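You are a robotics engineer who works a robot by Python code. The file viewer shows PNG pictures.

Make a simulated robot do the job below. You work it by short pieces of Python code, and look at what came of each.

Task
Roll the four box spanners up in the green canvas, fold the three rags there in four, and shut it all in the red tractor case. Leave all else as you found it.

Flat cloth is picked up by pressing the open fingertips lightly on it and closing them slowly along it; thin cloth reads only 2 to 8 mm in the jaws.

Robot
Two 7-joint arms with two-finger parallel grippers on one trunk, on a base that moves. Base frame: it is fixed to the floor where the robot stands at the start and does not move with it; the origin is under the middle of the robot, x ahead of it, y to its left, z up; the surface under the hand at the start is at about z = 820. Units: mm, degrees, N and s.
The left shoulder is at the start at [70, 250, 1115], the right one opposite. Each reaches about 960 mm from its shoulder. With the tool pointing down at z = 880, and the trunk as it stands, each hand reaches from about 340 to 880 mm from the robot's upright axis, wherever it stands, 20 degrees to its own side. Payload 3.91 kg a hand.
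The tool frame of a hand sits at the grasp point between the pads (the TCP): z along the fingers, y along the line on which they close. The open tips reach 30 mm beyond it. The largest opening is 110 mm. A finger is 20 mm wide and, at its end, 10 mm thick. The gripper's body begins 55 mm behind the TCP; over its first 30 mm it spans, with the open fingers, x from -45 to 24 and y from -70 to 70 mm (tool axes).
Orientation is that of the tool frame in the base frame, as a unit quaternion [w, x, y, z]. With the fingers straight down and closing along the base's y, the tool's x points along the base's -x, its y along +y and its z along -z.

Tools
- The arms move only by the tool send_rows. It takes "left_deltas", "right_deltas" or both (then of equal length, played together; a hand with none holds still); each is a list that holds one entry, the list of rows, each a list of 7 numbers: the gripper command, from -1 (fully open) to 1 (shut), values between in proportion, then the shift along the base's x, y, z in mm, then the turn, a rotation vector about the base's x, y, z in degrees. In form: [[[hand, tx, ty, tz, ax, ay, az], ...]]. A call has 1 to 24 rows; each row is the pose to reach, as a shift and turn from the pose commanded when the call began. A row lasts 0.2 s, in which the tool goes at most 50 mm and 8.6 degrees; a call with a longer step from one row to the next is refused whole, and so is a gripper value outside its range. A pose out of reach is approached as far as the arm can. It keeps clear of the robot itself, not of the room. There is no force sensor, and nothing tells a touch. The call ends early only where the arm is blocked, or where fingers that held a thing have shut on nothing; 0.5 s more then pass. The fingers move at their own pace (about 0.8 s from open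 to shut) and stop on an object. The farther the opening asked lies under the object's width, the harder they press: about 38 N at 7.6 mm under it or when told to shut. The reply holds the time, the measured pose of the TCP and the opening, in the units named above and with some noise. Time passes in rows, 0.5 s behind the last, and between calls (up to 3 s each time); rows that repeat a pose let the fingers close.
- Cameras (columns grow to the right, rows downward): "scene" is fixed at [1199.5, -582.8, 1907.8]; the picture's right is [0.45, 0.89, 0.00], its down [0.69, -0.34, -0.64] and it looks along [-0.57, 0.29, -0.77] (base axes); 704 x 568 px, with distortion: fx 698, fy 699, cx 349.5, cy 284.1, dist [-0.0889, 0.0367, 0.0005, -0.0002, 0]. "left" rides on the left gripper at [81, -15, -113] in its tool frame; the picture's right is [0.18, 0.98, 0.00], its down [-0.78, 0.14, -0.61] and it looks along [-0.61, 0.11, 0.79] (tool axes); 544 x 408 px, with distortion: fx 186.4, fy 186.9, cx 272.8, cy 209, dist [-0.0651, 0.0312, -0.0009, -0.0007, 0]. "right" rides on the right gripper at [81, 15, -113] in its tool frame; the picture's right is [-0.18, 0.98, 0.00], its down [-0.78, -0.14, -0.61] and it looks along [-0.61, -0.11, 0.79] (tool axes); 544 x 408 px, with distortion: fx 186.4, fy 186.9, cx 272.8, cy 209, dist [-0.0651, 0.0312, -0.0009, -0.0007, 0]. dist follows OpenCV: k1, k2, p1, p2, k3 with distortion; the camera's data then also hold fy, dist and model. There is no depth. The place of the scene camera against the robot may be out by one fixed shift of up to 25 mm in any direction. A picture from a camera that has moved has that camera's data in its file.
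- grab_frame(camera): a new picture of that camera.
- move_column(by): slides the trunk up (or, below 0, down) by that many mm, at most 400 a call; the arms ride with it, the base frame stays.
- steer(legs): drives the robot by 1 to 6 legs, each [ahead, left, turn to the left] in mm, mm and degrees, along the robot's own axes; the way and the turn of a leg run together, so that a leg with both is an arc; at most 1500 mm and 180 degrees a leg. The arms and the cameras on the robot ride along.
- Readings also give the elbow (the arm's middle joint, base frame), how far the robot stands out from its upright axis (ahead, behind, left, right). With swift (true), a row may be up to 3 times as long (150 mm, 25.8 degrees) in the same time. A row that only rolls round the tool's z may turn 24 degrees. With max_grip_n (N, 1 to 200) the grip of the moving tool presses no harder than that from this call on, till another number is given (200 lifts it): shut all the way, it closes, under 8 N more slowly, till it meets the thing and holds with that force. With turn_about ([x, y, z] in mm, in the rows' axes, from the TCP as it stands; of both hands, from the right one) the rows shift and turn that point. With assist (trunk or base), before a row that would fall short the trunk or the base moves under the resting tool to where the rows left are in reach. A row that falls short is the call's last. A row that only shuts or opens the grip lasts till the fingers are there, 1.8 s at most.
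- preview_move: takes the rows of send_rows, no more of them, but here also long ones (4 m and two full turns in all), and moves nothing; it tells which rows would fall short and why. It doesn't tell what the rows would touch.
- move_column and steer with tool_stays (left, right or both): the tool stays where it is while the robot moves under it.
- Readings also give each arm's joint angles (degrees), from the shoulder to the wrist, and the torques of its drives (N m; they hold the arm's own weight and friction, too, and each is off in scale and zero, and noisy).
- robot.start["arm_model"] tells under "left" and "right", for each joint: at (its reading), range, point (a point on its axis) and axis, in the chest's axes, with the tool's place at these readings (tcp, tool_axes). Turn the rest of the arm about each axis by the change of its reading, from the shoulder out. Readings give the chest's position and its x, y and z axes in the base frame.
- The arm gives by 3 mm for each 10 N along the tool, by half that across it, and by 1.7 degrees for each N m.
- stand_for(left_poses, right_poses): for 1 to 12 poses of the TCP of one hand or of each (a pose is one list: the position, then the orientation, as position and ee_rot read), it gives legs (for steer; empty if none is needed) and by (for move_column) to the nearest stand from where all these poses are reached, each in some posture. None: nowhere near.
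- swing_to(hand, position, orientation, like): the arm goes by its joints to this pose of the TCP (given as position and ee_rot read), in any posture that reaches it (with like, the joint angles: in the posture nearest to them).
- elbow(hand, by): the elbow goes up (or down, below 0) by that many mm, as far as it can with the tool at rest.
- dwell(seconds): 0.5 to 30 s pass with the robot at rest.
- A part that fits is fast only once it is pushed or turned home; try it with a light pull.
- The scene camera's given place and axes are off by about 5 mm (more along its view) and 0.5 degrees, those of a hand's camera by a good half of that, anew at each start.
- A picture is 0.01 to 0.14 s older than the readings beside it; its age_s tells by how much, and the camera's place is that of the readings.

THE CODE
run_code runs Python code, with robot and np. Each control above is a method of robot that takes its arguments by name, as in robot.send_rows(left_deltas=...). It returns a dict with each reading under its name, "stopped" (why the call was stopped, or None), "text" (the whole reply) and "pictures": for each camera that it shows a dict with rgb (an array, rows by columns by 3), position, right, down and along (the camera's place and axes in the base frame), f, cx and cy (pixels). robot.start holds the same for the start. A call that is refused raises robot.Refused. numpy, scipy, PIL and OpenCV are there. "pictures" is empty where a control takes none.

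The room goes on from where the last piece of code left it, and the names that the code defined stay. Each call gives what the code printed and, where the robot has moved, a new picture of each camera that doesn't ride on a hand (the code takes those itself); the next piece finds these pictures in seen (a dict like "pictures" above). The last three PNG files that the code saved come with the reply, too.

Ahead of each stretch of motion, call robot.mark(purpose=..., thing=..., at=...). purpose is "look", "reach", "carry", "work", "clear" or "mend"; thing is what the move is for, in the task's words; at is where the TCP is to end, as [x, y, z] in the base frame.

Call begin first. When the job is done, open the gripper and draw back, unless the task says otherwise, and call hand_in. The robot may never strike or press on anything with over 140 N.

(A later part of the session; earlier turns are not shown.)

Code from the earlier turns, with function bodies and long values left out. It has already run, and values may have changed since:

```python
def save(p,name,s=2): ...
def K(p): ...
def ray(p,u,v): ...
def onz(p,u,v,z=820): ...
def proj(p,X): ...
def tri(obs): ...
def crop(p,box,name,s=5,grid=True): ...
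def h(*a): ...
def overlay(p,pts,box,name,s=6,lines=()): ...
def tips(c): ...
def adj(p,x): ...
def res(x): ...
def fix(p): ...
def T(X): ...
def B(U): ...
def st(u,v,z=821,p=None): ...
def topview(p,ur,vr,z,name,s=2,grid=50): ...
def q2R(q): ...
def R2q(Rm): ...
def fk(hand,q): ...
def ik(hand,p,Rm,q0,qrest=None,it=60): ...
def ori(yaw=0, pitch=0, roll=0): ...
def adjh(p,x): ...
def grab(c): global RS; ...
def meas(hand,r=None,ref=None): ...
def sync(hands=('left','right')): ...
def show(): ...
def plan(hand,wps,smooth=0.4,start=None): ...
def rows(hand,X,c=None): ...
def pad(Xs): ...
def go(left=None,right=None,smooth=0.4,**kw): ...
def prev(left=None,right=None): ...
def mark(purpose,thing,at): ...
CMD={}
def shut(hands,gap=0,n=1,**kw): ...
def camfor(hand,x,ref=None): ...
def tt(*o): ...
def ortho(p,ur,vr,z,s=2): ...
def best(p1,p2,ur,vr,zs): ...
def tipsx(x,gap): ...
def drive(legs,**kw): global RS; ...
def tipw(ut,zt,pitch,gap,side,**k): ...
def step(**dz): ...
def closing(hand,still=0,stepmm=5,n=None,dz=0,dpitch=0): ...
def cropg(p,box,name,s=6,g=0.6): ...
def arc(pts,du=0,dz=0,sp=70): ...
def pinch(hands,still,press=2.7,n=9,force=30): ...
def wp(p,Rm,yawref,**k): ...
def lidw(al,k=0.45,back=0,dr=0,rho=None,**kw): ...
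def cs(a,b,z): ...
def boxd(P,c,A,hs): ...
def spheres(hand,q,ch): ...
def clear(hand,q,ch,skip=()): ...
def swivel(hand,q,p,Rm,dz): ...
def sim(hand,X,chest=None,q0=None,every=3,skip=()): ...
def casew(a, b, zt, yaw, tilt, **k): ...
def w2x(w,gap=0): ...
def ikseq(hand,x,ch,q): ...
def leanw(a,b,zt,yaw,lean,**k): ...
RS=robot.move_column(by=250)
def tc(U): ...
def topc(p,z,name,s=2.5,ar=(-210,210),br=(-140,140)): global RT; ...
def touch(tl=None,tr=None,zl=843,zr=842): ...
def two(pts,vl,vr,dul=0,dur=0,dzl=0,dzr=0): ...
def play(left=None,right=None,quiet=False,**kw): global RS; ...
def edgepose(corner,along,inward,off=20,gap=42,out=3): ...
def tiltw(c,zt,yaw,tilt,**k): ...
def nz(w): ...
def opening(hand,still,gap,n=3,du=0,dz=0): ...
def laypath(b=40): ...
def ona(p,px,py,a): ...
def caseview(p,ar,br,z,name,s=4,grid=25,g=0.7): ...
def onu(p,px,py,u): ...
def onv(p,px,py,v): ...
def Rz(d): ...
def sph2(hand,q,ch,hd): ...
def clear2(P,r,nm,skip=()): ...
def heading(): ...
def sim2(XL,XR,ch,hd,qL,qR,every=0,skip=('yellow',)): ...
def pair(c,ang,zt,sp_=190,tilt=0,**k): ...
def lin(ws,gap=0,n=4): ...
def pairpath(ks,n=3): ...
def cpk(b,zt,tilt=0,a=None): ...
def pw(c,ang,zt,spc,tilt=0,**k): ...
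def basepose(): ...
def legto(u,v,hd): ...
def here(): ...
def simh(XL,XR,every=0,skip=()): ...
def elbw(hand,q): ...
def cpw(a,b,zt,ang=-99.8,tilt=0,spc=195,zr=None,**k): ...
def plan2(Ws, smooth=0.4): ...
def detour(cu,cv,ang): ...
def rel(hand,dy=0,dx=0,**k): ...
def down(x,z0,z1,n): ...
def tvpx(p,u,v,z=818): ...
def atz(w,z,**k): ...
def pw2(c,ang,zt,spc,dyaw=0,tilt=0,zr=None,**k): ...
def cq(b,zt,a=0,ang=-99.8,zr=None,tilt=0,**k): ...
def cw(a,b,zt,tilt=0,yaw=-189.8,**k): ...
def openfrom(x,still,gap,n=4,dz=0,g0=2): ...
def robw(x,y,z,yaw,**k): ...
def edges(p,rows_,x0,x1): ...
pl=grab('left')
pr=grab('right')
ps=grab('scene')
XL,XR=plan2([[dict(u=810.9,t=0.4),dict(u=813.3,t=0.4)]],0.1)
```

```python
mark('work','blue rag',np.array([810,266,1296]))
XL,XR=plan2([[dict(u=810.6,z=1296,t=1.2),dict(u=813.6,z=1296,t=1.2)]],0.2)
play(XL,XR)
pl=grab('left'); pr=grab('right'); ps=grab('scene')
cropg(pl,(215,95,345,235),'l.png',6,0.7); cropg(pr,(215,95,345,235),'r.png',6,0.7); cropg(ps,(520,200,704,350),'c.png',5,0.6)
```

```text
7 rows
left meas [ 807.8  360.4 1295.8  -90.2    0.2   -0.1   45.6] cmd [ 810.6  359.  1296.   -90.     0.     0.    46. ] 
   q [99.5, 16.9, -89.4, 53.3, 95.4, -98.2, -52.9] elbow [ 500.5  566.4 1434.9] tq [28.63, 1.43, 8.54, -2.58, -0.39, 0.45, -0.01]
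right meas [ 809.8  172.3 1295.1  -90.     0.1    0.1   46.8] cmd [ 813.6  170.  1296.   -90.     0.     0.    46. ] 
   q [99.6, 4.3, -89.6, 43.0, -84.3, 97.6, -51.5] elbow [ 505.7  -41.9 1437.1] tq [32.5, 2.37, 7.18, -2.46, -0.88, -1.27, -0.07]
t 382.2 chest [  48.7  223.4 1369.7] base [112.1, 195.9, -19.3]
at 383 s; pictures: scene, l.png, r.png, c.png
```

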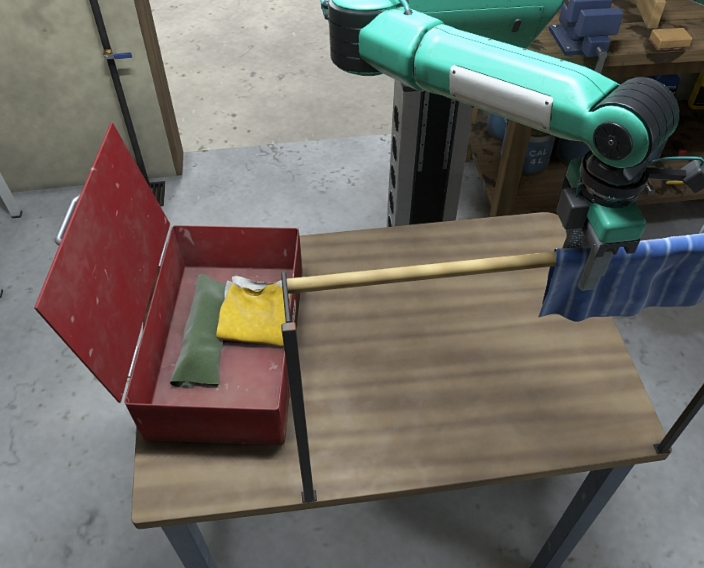

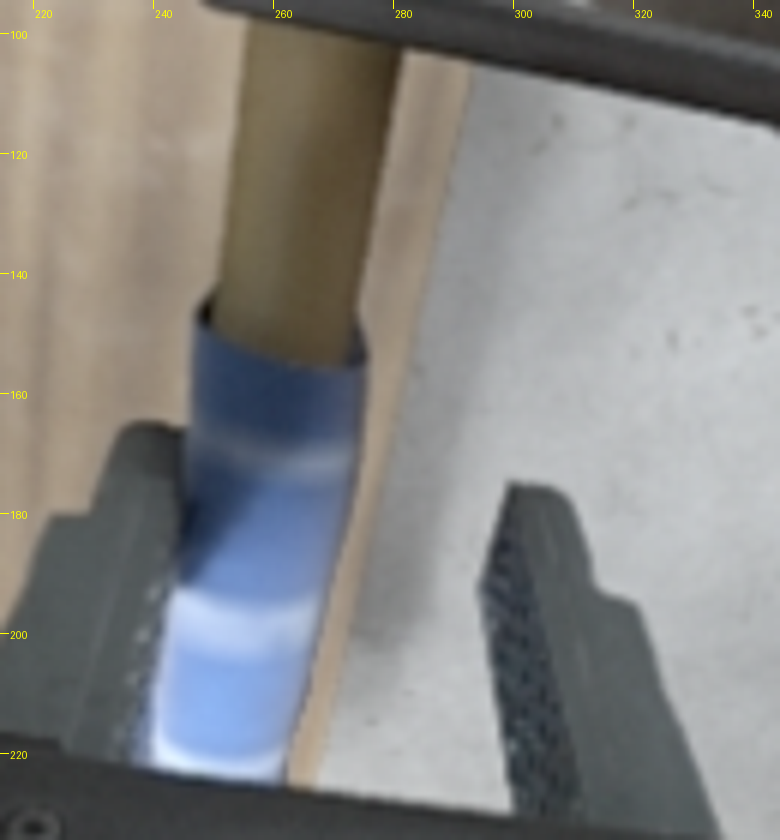

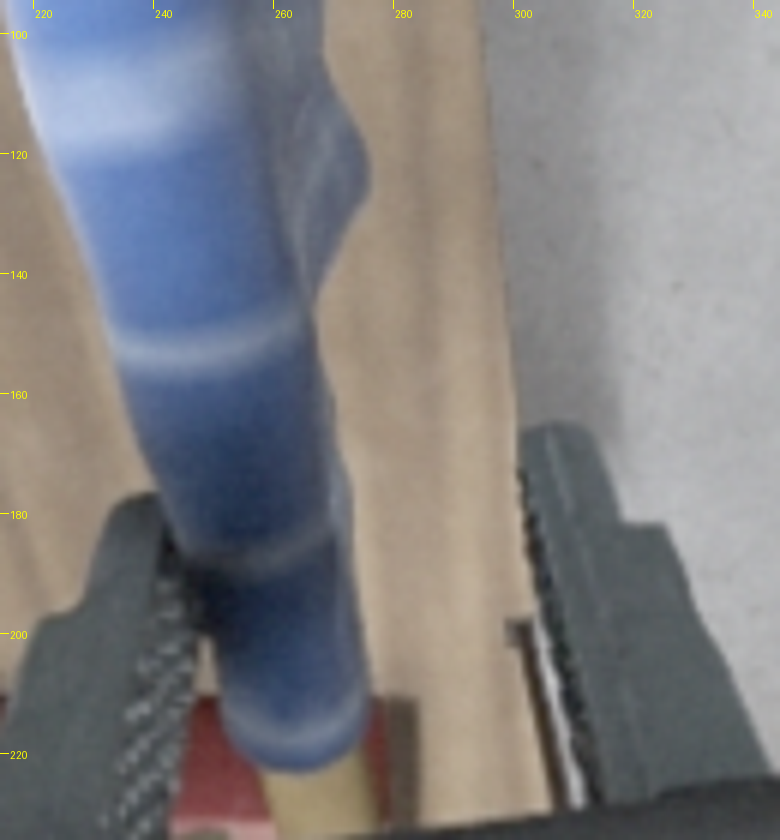

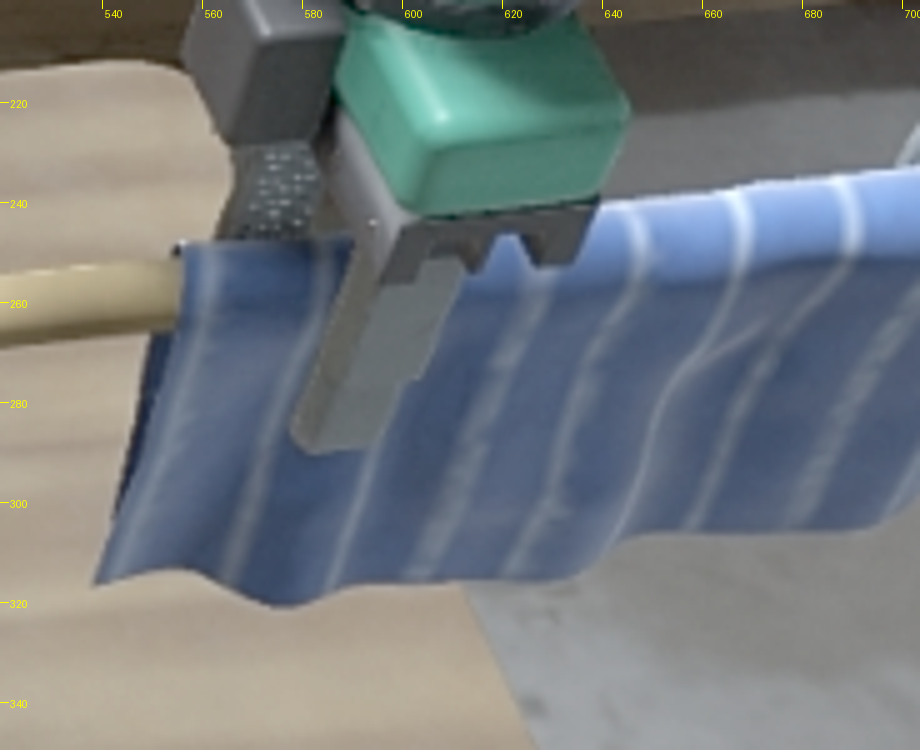

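```python
mark('reach','blue rag',np.array([797,266,1296]))
X={}
for hd,u1 in (('left',796.1),('right',798.0)):
    c=CMD[hd].copy(); rows_=[]
    for f,g in ((0.3,38),(0.62,30),(0.9,23),(1,0)):
        x=c.copy(); x[0]=c[0]+(u1-c[0])*f; x[6]=g; rows_.append(x)
    X[hd]=np.array(rows_)
play(**X,max_grip_n=8.5)
if all(18<RS[hd+'_finger_gap']<23 for hd in X):
    mark('carry','blue rag',np.array([797,266,1320]))
    X={hd:np.array([CMD[hd]+np.array([0,0,2.2*k,0,0,0,0]) for k in range(1,12)]) for hd in X}
    play(**X,max_grip_n=8.5)
pl=grab('left'); pr=grab('right'); ps=grab('scene')
cropg(pl,(215,95,345,235),'l.png',5,0.7); cropg(pr,(215,95,345,235),'r.png',5,0.7); cropg(ps,(520,190,704,350),'c.png',5,0.6)
```

```text
4 rows
left meas [ 795.5  360.4 1295.4  -90.2    0.2   -0.1   27. ] cmd [ 796.1  359.  1296.   -90.     0.     0.     0. ] 
   q [99.5, 19.2, -88.9, 58.4, 95.5, -98.2, -49.9] elbow [ 496.6  581.  1433.8] tq [26.95, 1.37, 8.94, -1.6, 0.11, -0.18, 0.12]
right meas [ 796.7  171.7 1296.1  -90.    -0.    -0.2   28.7] cmd [ 798.  170. 1296.  -90.    0.    0.    0.] 
   q [99.9, 7.0, -89.4, 49.5, -84.0, 97.6, -47.8] elbow [ 504.8  -61.1 1438.9] tq [29.99, 0.96, 7.51, -1.15, -0.11, -0.11, -0.03]
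t 384.2 chest [  51.4  223.5 1369.5] base [112.1, 195.9, -19.3]
at 385 s; pictures: scene, l.png, r.png, c.png
```

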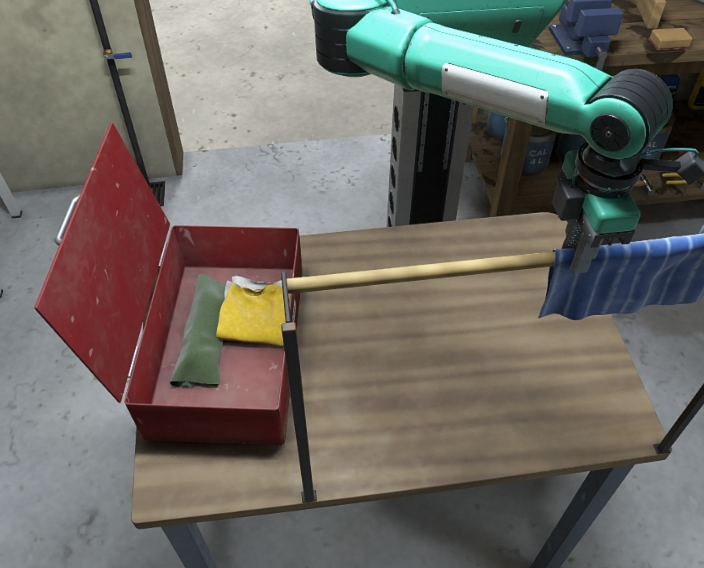

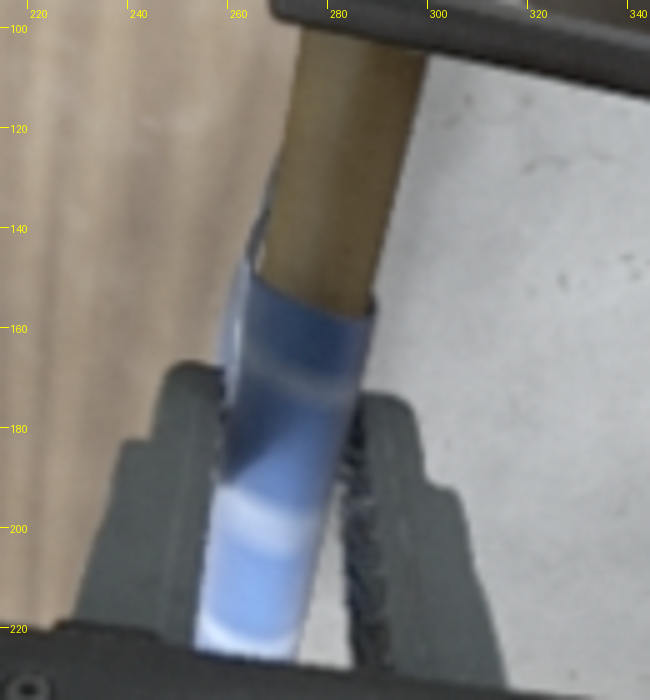

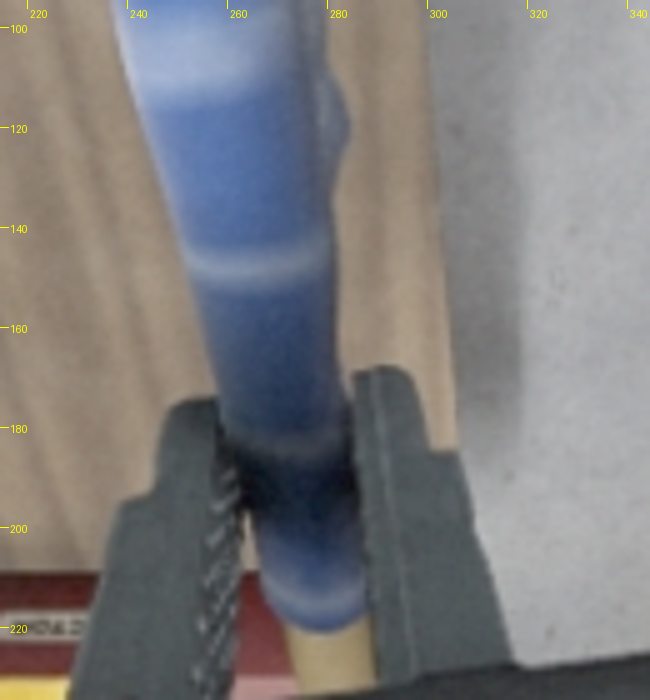

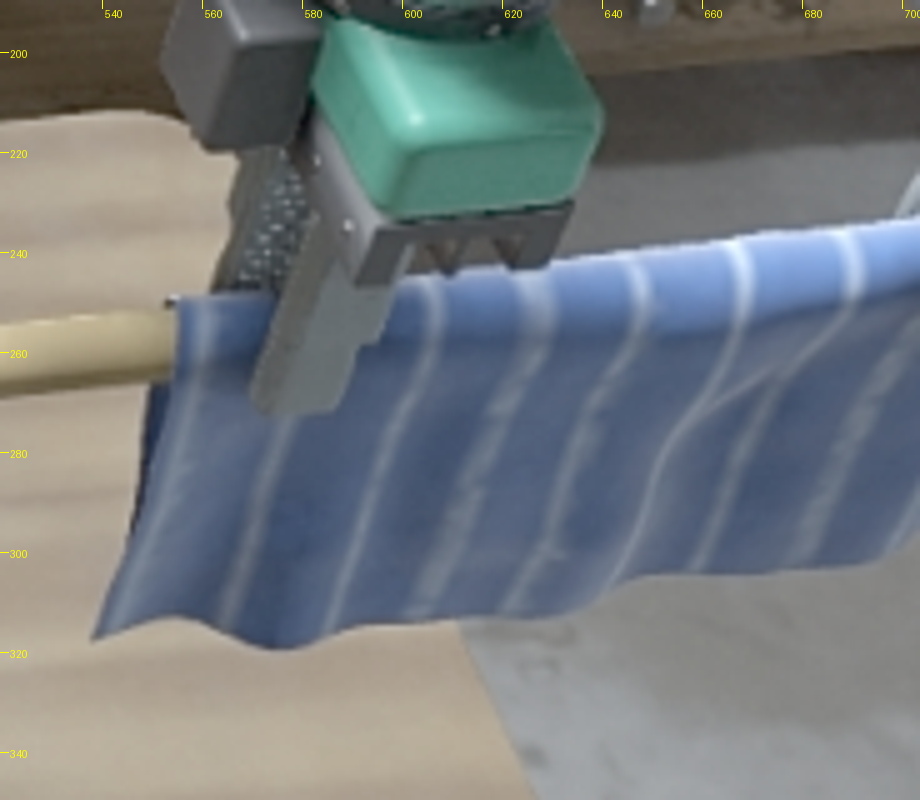

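```python
mark('carry','blue rag',np.array([797,266,1320]))
X={hd:np.array([CMD[hd]+np.array([0,0,2.2*k,0,0,0,0]) for k in range(0,12)]) for hd in ('left','right')}
play(**X,max_grip_n=8.5)
pl=grab('left'); pr=grab('right'); ps=grab('scene')
cropg(pl,(215,95,345,235),'l.png',5,0.7); cropg(pr,(215,95,345,235),'r.png',5,0.7); cropg(ps,(520,190,704,350),'c.png',5,0.6)
```

```text
12 rows
left meas [ 795.6  360.5 1319.3  -90.2    0.1   -0.3   10.5] cmd [ 796.1  359.  1320.2  -90.     0.     0.     0. ] 
   q [101.6, 18.6, -89.1, 57.0, 96.9, -99.5, -50.6] elbow [ 494.5  578.  1448.1] tq [26.47, 0.62, 8.5, -2.1, 0.05, -0.2, 0.03]
right meas [ 796.6  171.8 1320.3  -90.1    0.2   -0.3    2.2] cmd [ 798.   170.  1320.2  -90.     0.     0.     0. ] 
   q [101.6, 6.2, -88.8, 47.5, -83.3, 99.6, -48.5] elbow [ 502.7  -54.3 1451. ] tq [30.11, 2.08, 7.43, -0.8, -0.07, -0.17, 0.05]
t 388.1 chest [  51.2  223.5 1369.5] base [112.1, 195.9, -19.3]
at 390 s; pictures: scene, l.png, r.png, c.png
```

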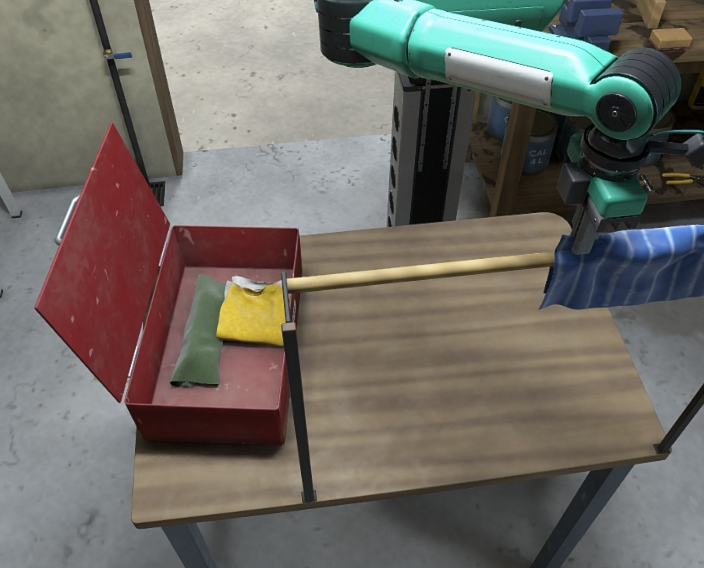

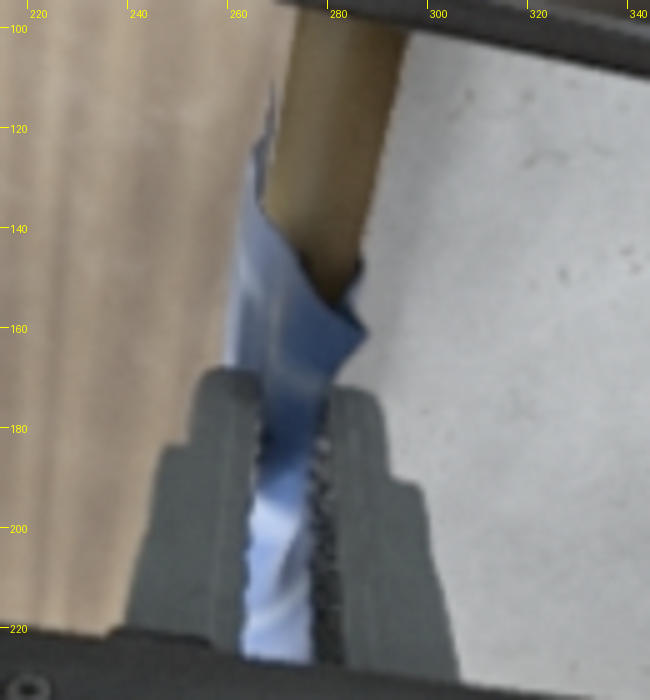

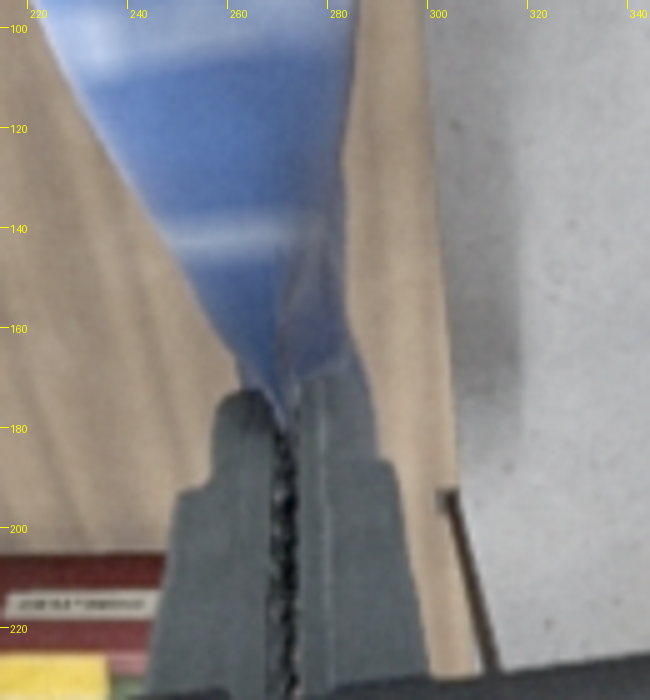

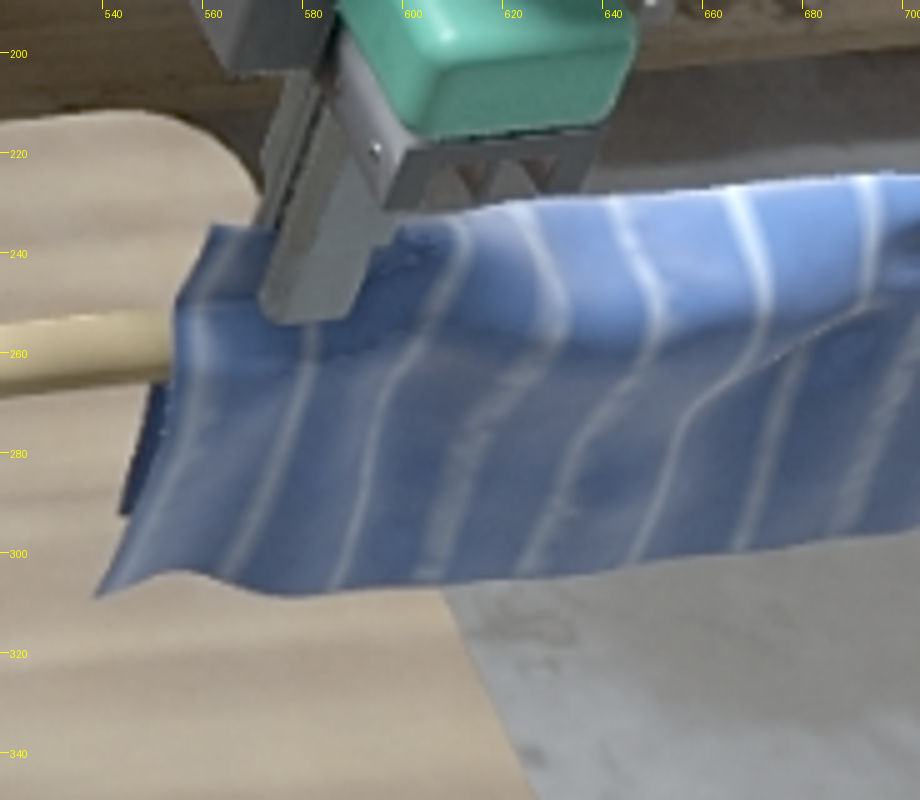

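```python
cv=264.5
Ws=[pw((797,cv),0,1298,189,t=0.6),pw((792,cv),0,1375,193,sp=120),pw((748,cv-5),0,1400,195,sp=130),pw((665,cv-25),0,1385,195,sp=150),pw((590,cv-45),0,1345,195,sp=150)]
XL,XR=plan2(Ws,0.5); simh(XL,XR,skip=('rod',)); prev(XL,XR)
mark('carry','blue rag',np.array([590,cv-45,1375]))
play(XL,XR,max_grip_n=30)
pl=grab('left'); pr=grab('right'); ps=grab('scene')
cropg(pl,(235,85,315,195),'l.png',8,0.7); cropg(pr,(200,0,340,200),'r.png',4,0.7); cropg(ps,(480,60,704,240),'c.png',5,0.6)
```

```text
{'left': [(99, 'postL', 'body', 0), 0, 7], 'right': [(203, 'postL', 'cam', 0), 0, 8], 'self': (38, 'box', 'cam', 0)}
every row is in reach
17 rows
left meas [ 589.3  318.5 1374.3  -90.1    0.2   -0.3    2. ] cmd [ 590.  317. 1375.  -90.    0.    0.    0.] 
   q [111.5, 30.9, -88.3, 99.3, 110.6, -99.0, -19.2] elbow [ 446.5  657.8 1500. ] tq [20.14, 1.23, 9.57, -4.51, 0.1, -0.24, 0.07]
right meas [ 588.2  123.9 1375.1  -90.1    0.1   -0.1    2. ] cmd [ 590.  122. 1375.  -90.    0.    0.    0.] 
   q [113.6, 29.8, -91.0, 98.7, -68.2, 97.5, -20.3] elbow [ 436.7 -212.7 1513.1] tq [22.89, 0.12, 9.74, -3.46, -0.04, -0.05, 0.0]
t 393.3 chest [  49.8  222.6 1369.2] base [112.1, 195.9, -19.3]
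at 394 s; pictures: scene, l.png, r.png, c.png
```

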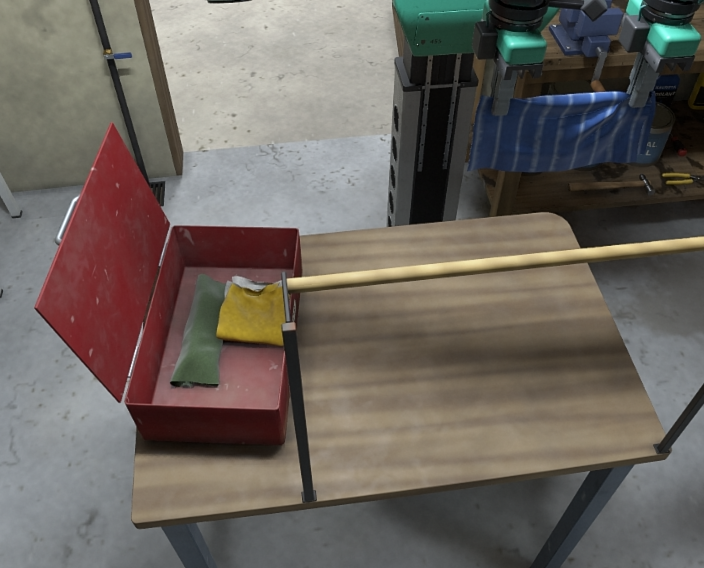

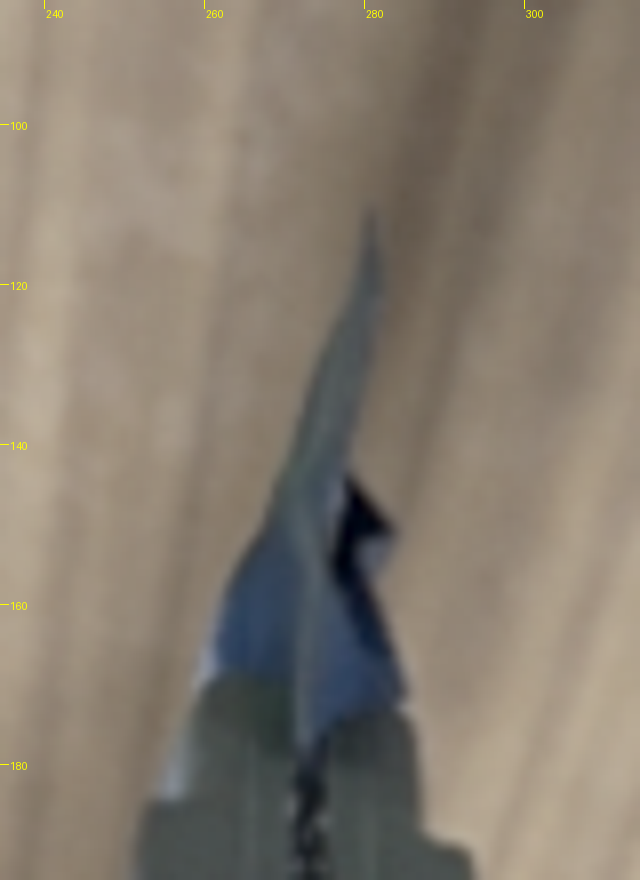

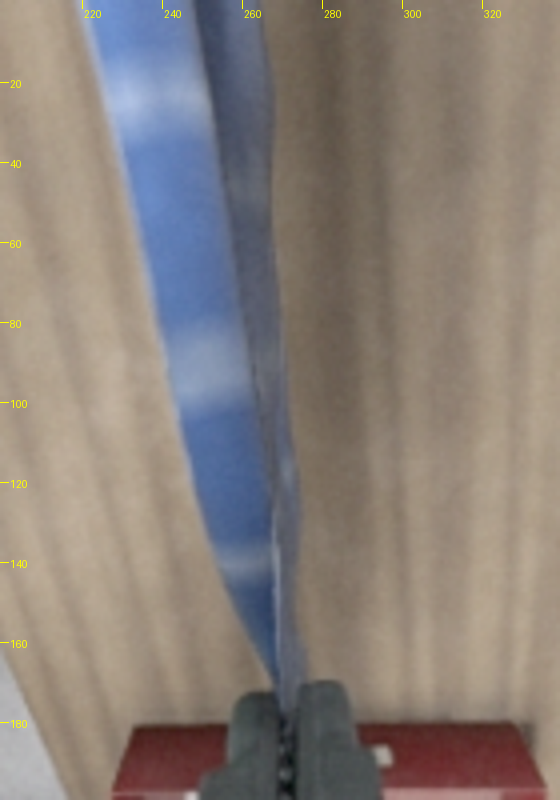

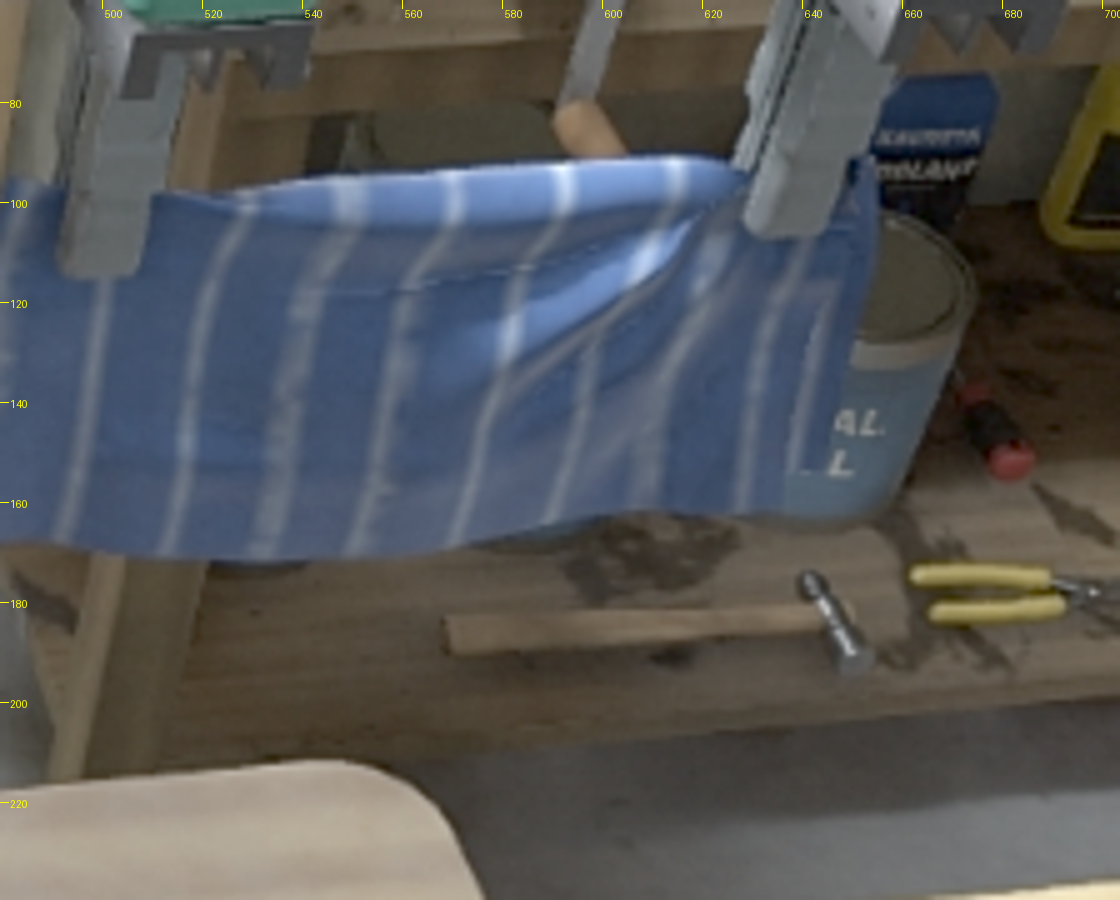

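```python
print(CMD)
print(basepose())
p=grab('scene'); save(p,'s.png')
```

```text
{'left': array([ 590.,  317., 1375.,  -90.,    0.,    0.,    0.]), 'right': array([ 590.,  122., 1375.,  -90.,    0.,    0.,    0.])}
(np.float64(43.76071007058265), np.float64(221.4231700931915), -0.6999999999999993)
at 394 s; pictures: s.png
```

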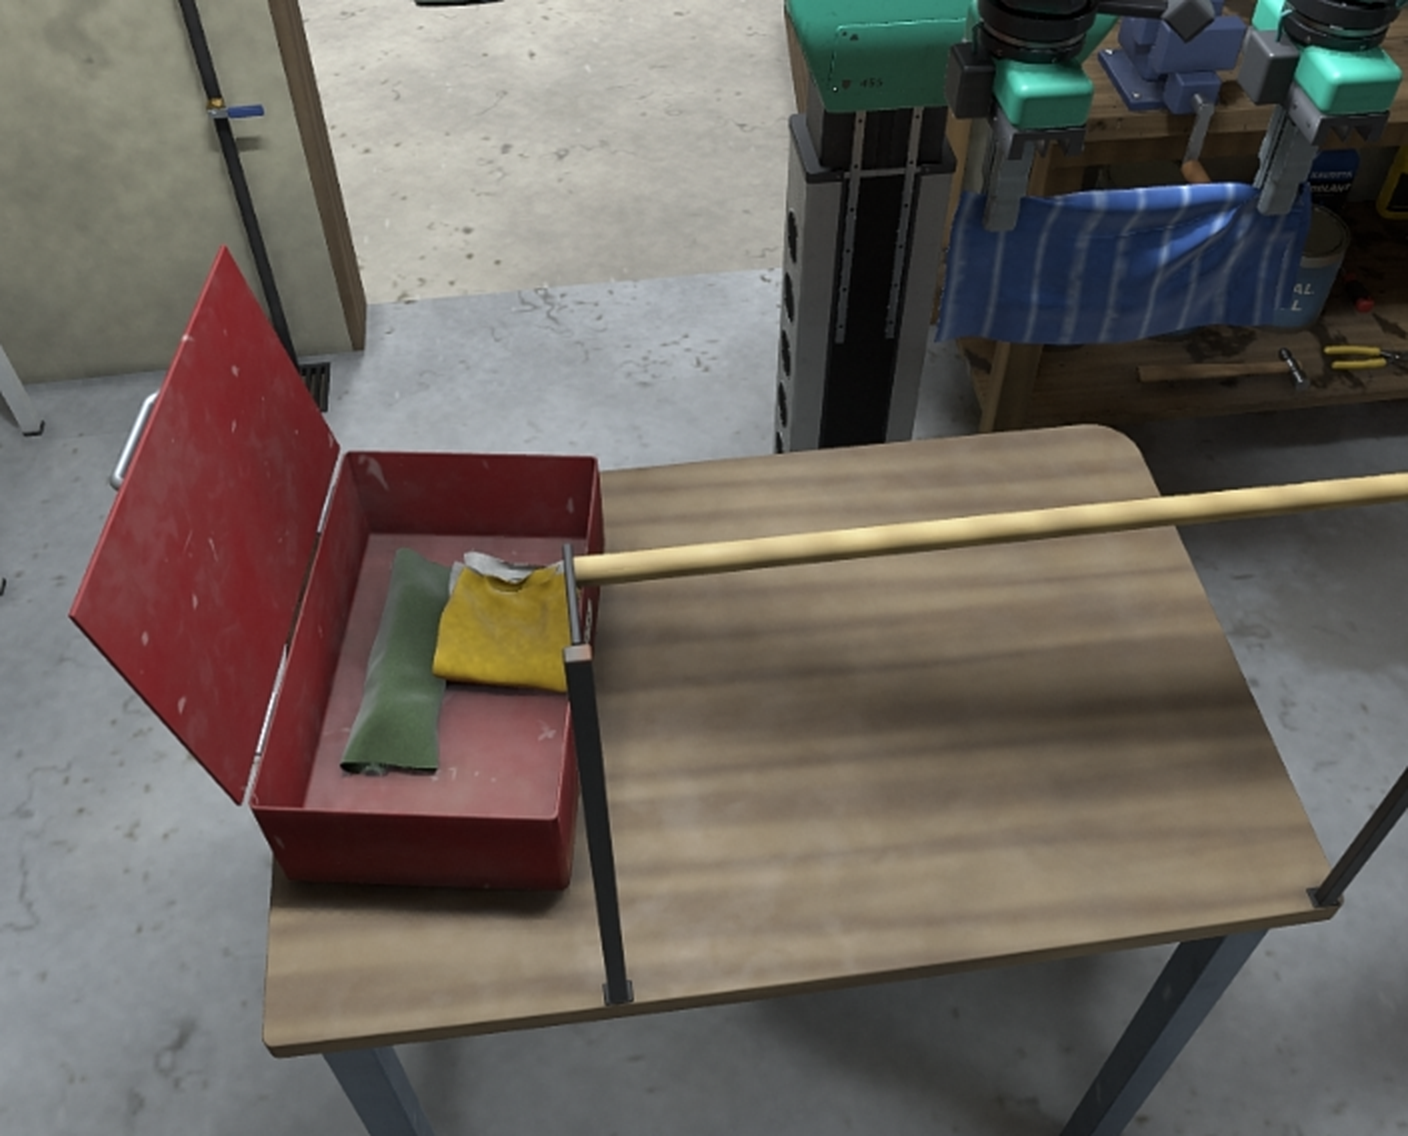

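```python
leg=legto(50,85,-45); print(leg)
mark('carry','blue rag',cs(7,-16,872))
drive([leg]); print(basepose()); show()
Ws=[cpw(-70,25,1290,-62),cpw(-40,40,1225,-80),cpw(-15,55,1150,-95),cpw(7,80,1050),cpw(7,102,975)]
XL,XR=plan2(Ws); print(len(XL))
simh(XL,XR,every=3)
```

```text
[60, -126, -44.3]
(np.float64(52.15194657715105), np.float64(85.81669108171197), -44.5)
left meas [ 509.2 -226.3 1374.5 -134.1    0.4   -0.1    2. ] cmd [ 509.2 -226.3 1374.5 -134.1    0.4   -0.1    0. ] 
   q [111.5, 30.8, -88.3, 99.2, 110.6, -99.1, -19.2] elbow [ 642.1  117.  1500.1] tq [20.76, 0.67, 9.45, -3.62, 0.06, -0.24, 0.1]
right meas [ 373.3 -365.9 1374.3 -134.     0.2    0.     2. ] cmd [ 373.3 -365.9 1374.3 -134.     0.2    0.     0. ] 
   q [113.6, 29.9, -91.0, 98.7, -68.2, 97.5, -20.4] elbow [  31.5 -501.2 1512. ] tq [23.19, 0.27, 9.84, -2.87, -0.06, -0.19, 0.09]
t 397.2 chest [  55.    80.  1369.4] base [76.8, 64.7, -63.1]
14
0  l [110.  31. -89.  99. 110. -99. -22.] e0 (174, 'rod', 'elbow') r [113.  29. -92.  99. -69.  97. -18.] e0 (246, 'lid', 'body') 43
3  l [104.  35. -90.  97. 102. -96. -48.] e0 (130, 'rod', 'elbow') r [111.  24. -96. 103. -71.  88.   9.] e0 (206, 'lid', 'body') 42
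6  l [ 96.  34. -93.  91.  95. -90. -77.] e0 (74, 'brR', 'cam') r [ 106.   16. -102.  103.  -76.   79.   37.] e0 (177, 'lid', 'body') 42
9  l [ 87.  35. -97.  85.  88. -81. -93.] e0 (53, 'brR', 'cam') r [  97.    6. -110.   97.  -85.   71.   53.] e0 (157, 'lid', 'fore') 44
12  l [  80.   36. -100.   83.   83.  -73.  -96.] e0 (42, 'rod', 'elbow') r [  89.    0. -115.   90.  -91.   65.   56.] e0 (111, 'lid', 'fore') 44
13  l [  79.   36. -100.   83.   83.  -73.  -96.] e0 (42, 'rod', 'elbow') r [  89.    0. -115.   90.  -92.   65.   56.] e0 (111, 'lid', 'fore') 44
{'left': [(42, 'rod', 'elbow', 12), 0, 16], 'right': [(111, 'lid', 'fore', 12), 0, 18], 'self': (42, 'box', 'cam', 4)}
at 398 s; pictures: scene
```

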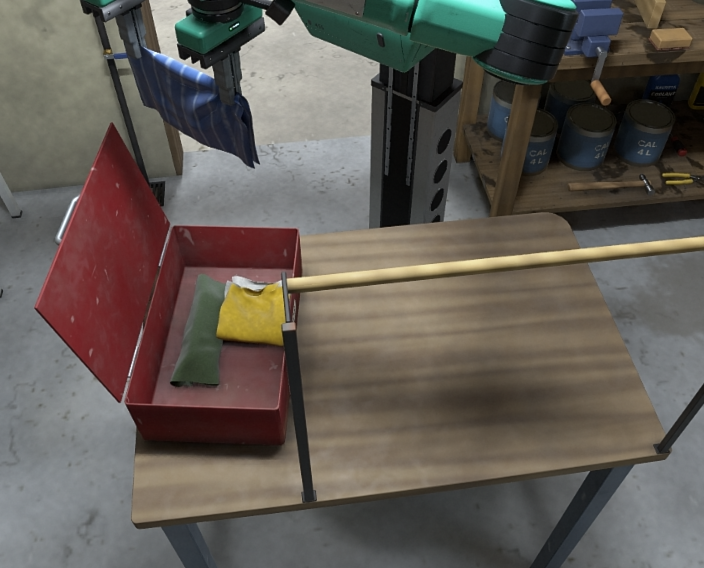

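```python
Wl=[cpw(7,100,942,zr=966,spc=193),cpw(7,88,921,zr=948,spc=193),cpw(7,45,882,zr=912,spc=192),cpw(7,-10,842,zr=876,spc=192)]
Ws=[cpw(-70,25,1290,-62),cpw(-40,40,1225,-80),cpw(-15,55,1150,-95),cpw(7,80,1050),cpw(7,100,975,zr=990,spc=194)]
XL,XR=plan2(Ws+Wl); print(len(XL))
ch,hd,qa,qb=here(); r,qa,qb=sim2(XL,XR,ch,hd,qa,qb,every=3); print(r)
```

```text
18
0  l [110.  31. -89.  99. 110. -99. -22.] e0 (174, 'rod', 'elbow') r [113.  29. -92.  99. -69.  97. -18.] e0 (246, 'lid', 'body') 43
3  l [104.  35. -90.  97. 102. -96. -48.] e0 (130, 'rod', 'elbow') r [111.  24. -96. 103. -71.  88.   9.] e0 (206, 'lid', 'body') 42
6  l [ 96.  34. -93.  91.  95. -90. -77.] e0 (74, 'brR', 'cam') r [ 106.   16. -102.  103.  -76.   79.   37.] e0 (177, 'lid', 'body') 42
9  l [ 87.  35. -97.  85.  88. -81. -93.] e0 (53, 'brR', 'cam') r [  97.    6. -110.   97.  -85.   71.   53.] e0 (157, 'lid', 'fore') 44
12  l [  77.   34. -101.   80.   82.  -71.  -96.] e0 (46, 'rod', 'elbow') r [  88.    1. -116.   90.  -92.   64.   55.] e0 (104, 'lid', 'fore') 35
15  l [  70.   17. -101.   55.   83.  -66. -103.] e0 (44, 'wallF', 'cam') r [  82.    7. -120.   83.  -95.   58.   45.] e0 (36, 'lid', 'fore') 29
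17  l [  68.   12. -101.   48.   83.  -65. -106.] e0 (30, 'wallF', 'cam') r [  81.    8. -121.   81.  -95.   57.   43.] e0 (25, 'lid', 'fore') 29
{'left': [(30, 'wallF', 'cam', 17), 0, 16], 'right': [(25, 'lid', 'fore', 17), 0, 18], 'self': (29, 'wrist', 'cam', 17)}
at 398 s; pictures: none, as the robot has not moved
```

```python
XL,XR=plan2(Ws)
play(XL,XR)
pl=grab('left'); pr=grab('right'); save(pl,'l.png'); save(pr,'r.png')
XL,XR=plan2(Wl); simh(XL,XR)
```

```text
14 rows
left meas [ 661.  -216.3 1003.  -190.     0.4    0.1    2. ] cmd [ 661.5 -218.2 1005.  -189.8    0.     0.     0. ] 
   q [79.8, 36.2, -100.1, 84.3, 83.2, -73.2, -95.6] elbow [ 664.9  140.5 1305.1] tq [23.34, 6.17, 9.91, -1.73, -0.99, 0.02, -0.02]
right meas [ 471.8 -183.  1019.5 -190.1   -0.2   -0.2    2. ] cmd [ 470.3 -185.1 1020.  -189.8    0.     0.     0. ] 
   q [90.3, 0.7, -113.9, 92.2, -91.2, 66.0, 57.3] elbow [ 220.4 -413.3 1362.2] tq [22.78, 0.36, 8.92, 1.09, 0.59, 0.35, 0.02]
t 401.4 chest [  56.6   81.6 1367.3] base [76.9, 64.7, -63.1]
{'left': [(30, 'wallF', 'cam', 5), 0, 35], 'right': [(24, 'lid', 'fore', 5), 0, 24], 'self': (29, 'wrist', 'cam', 6)}
at 402 s; pictures: scene, l.png, r.png
```

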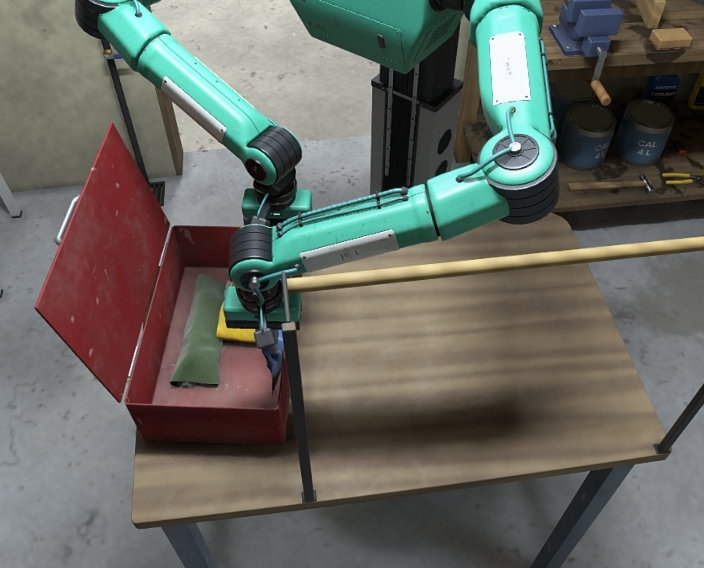

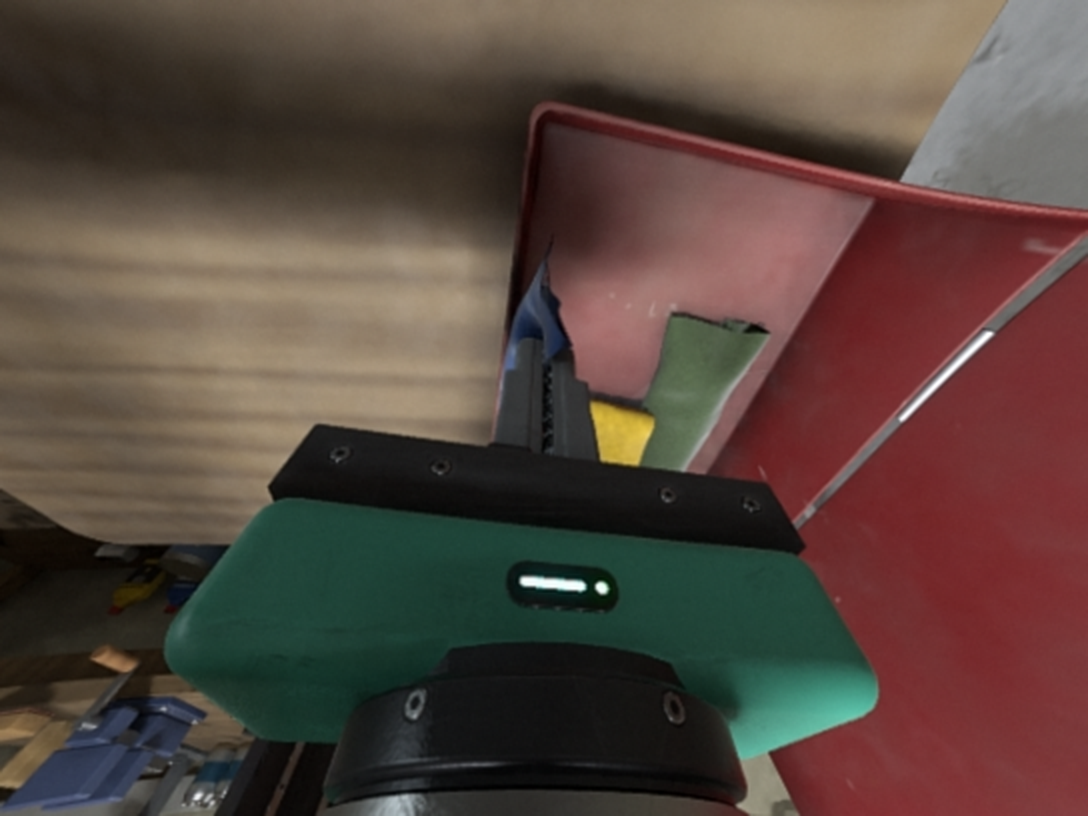

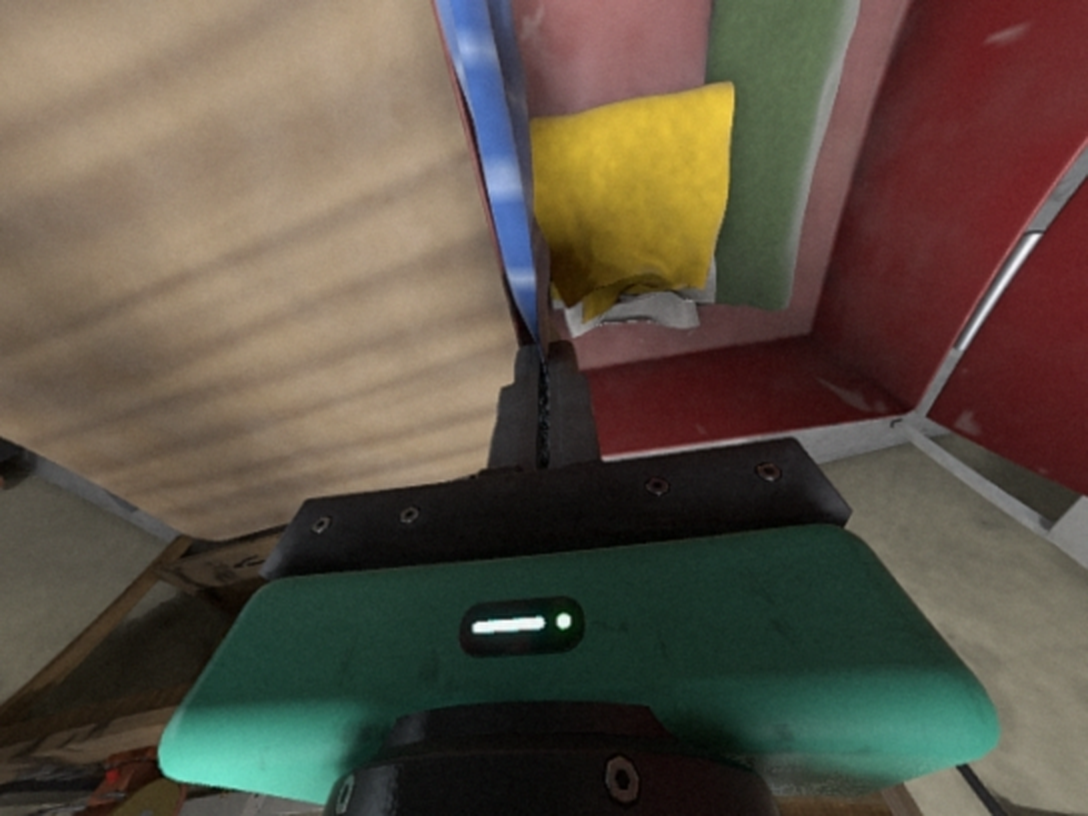

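```python
for z in (850,860,870,880,890):
    print(z, tc(onz(pl,552/2,237/2,z)).round(0))
ps=seen['scene']
cropg(ps,(220,290,310,410),'s.png',8,10)
cropg(pl,(230,100,330,200),'l.png',8,10)
```

```text
850 [  58. -122.  850.]
860 [  60. -122.  860.]
870 [  63. -122.  870.]
880 [  65. -122.  880.]
890 [  67. -122.  890.]
at 402 s; pictures: s.png, l.png
```

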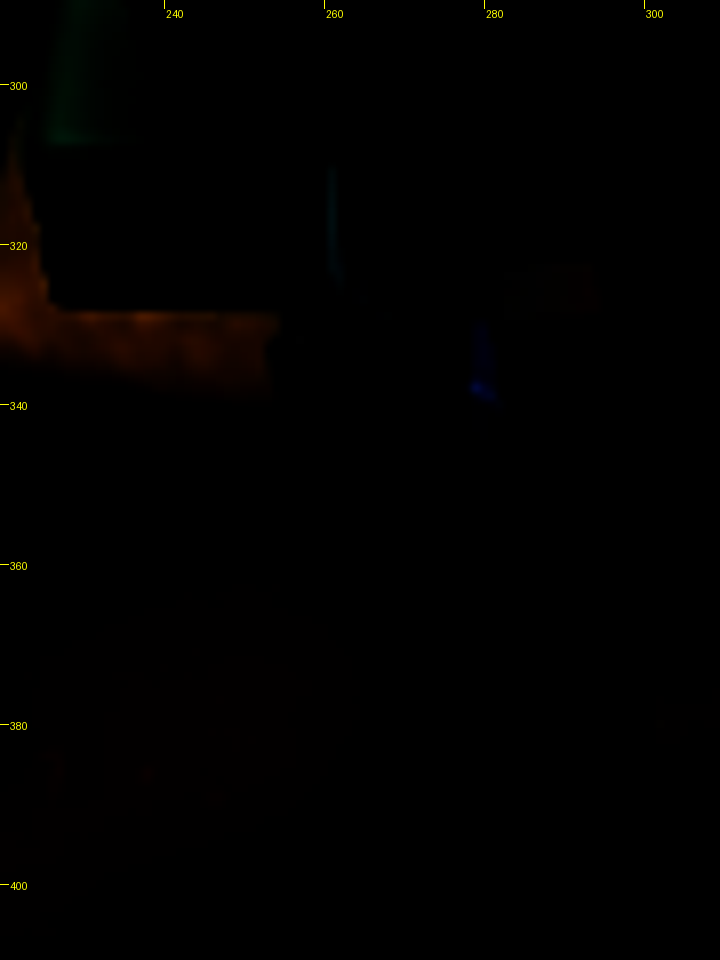

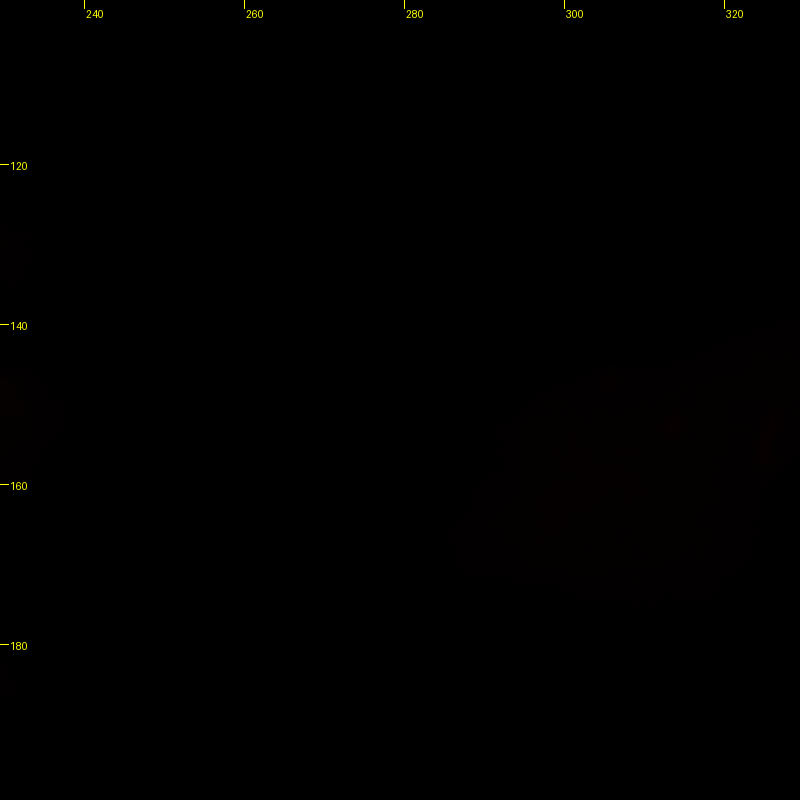

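```python
for z in (850,860,870,880,890):
    print(z, tc(st(552/2,237/2,z,pl)).round(0), tc(st(272,390,z,ps)).round(0))
cropg(ps,(220,290,310,410),'s.png',8,0.7)
cropg(pl,(230,100,330,200),'l.png',8,0.7)
```

```text
850 [128. 100. 850.] [115. 103. 850.]
860 [130. 101. 860.] [121. 105. 860.]
870 [132. 101. 870.] [127. 106. 870.]
880 [134. 102. 880.] [133. 108. 880.]
890 [136. 102. 890.] [139. 109. 890.]
at 402 s; pictures: s.png, l.png
```

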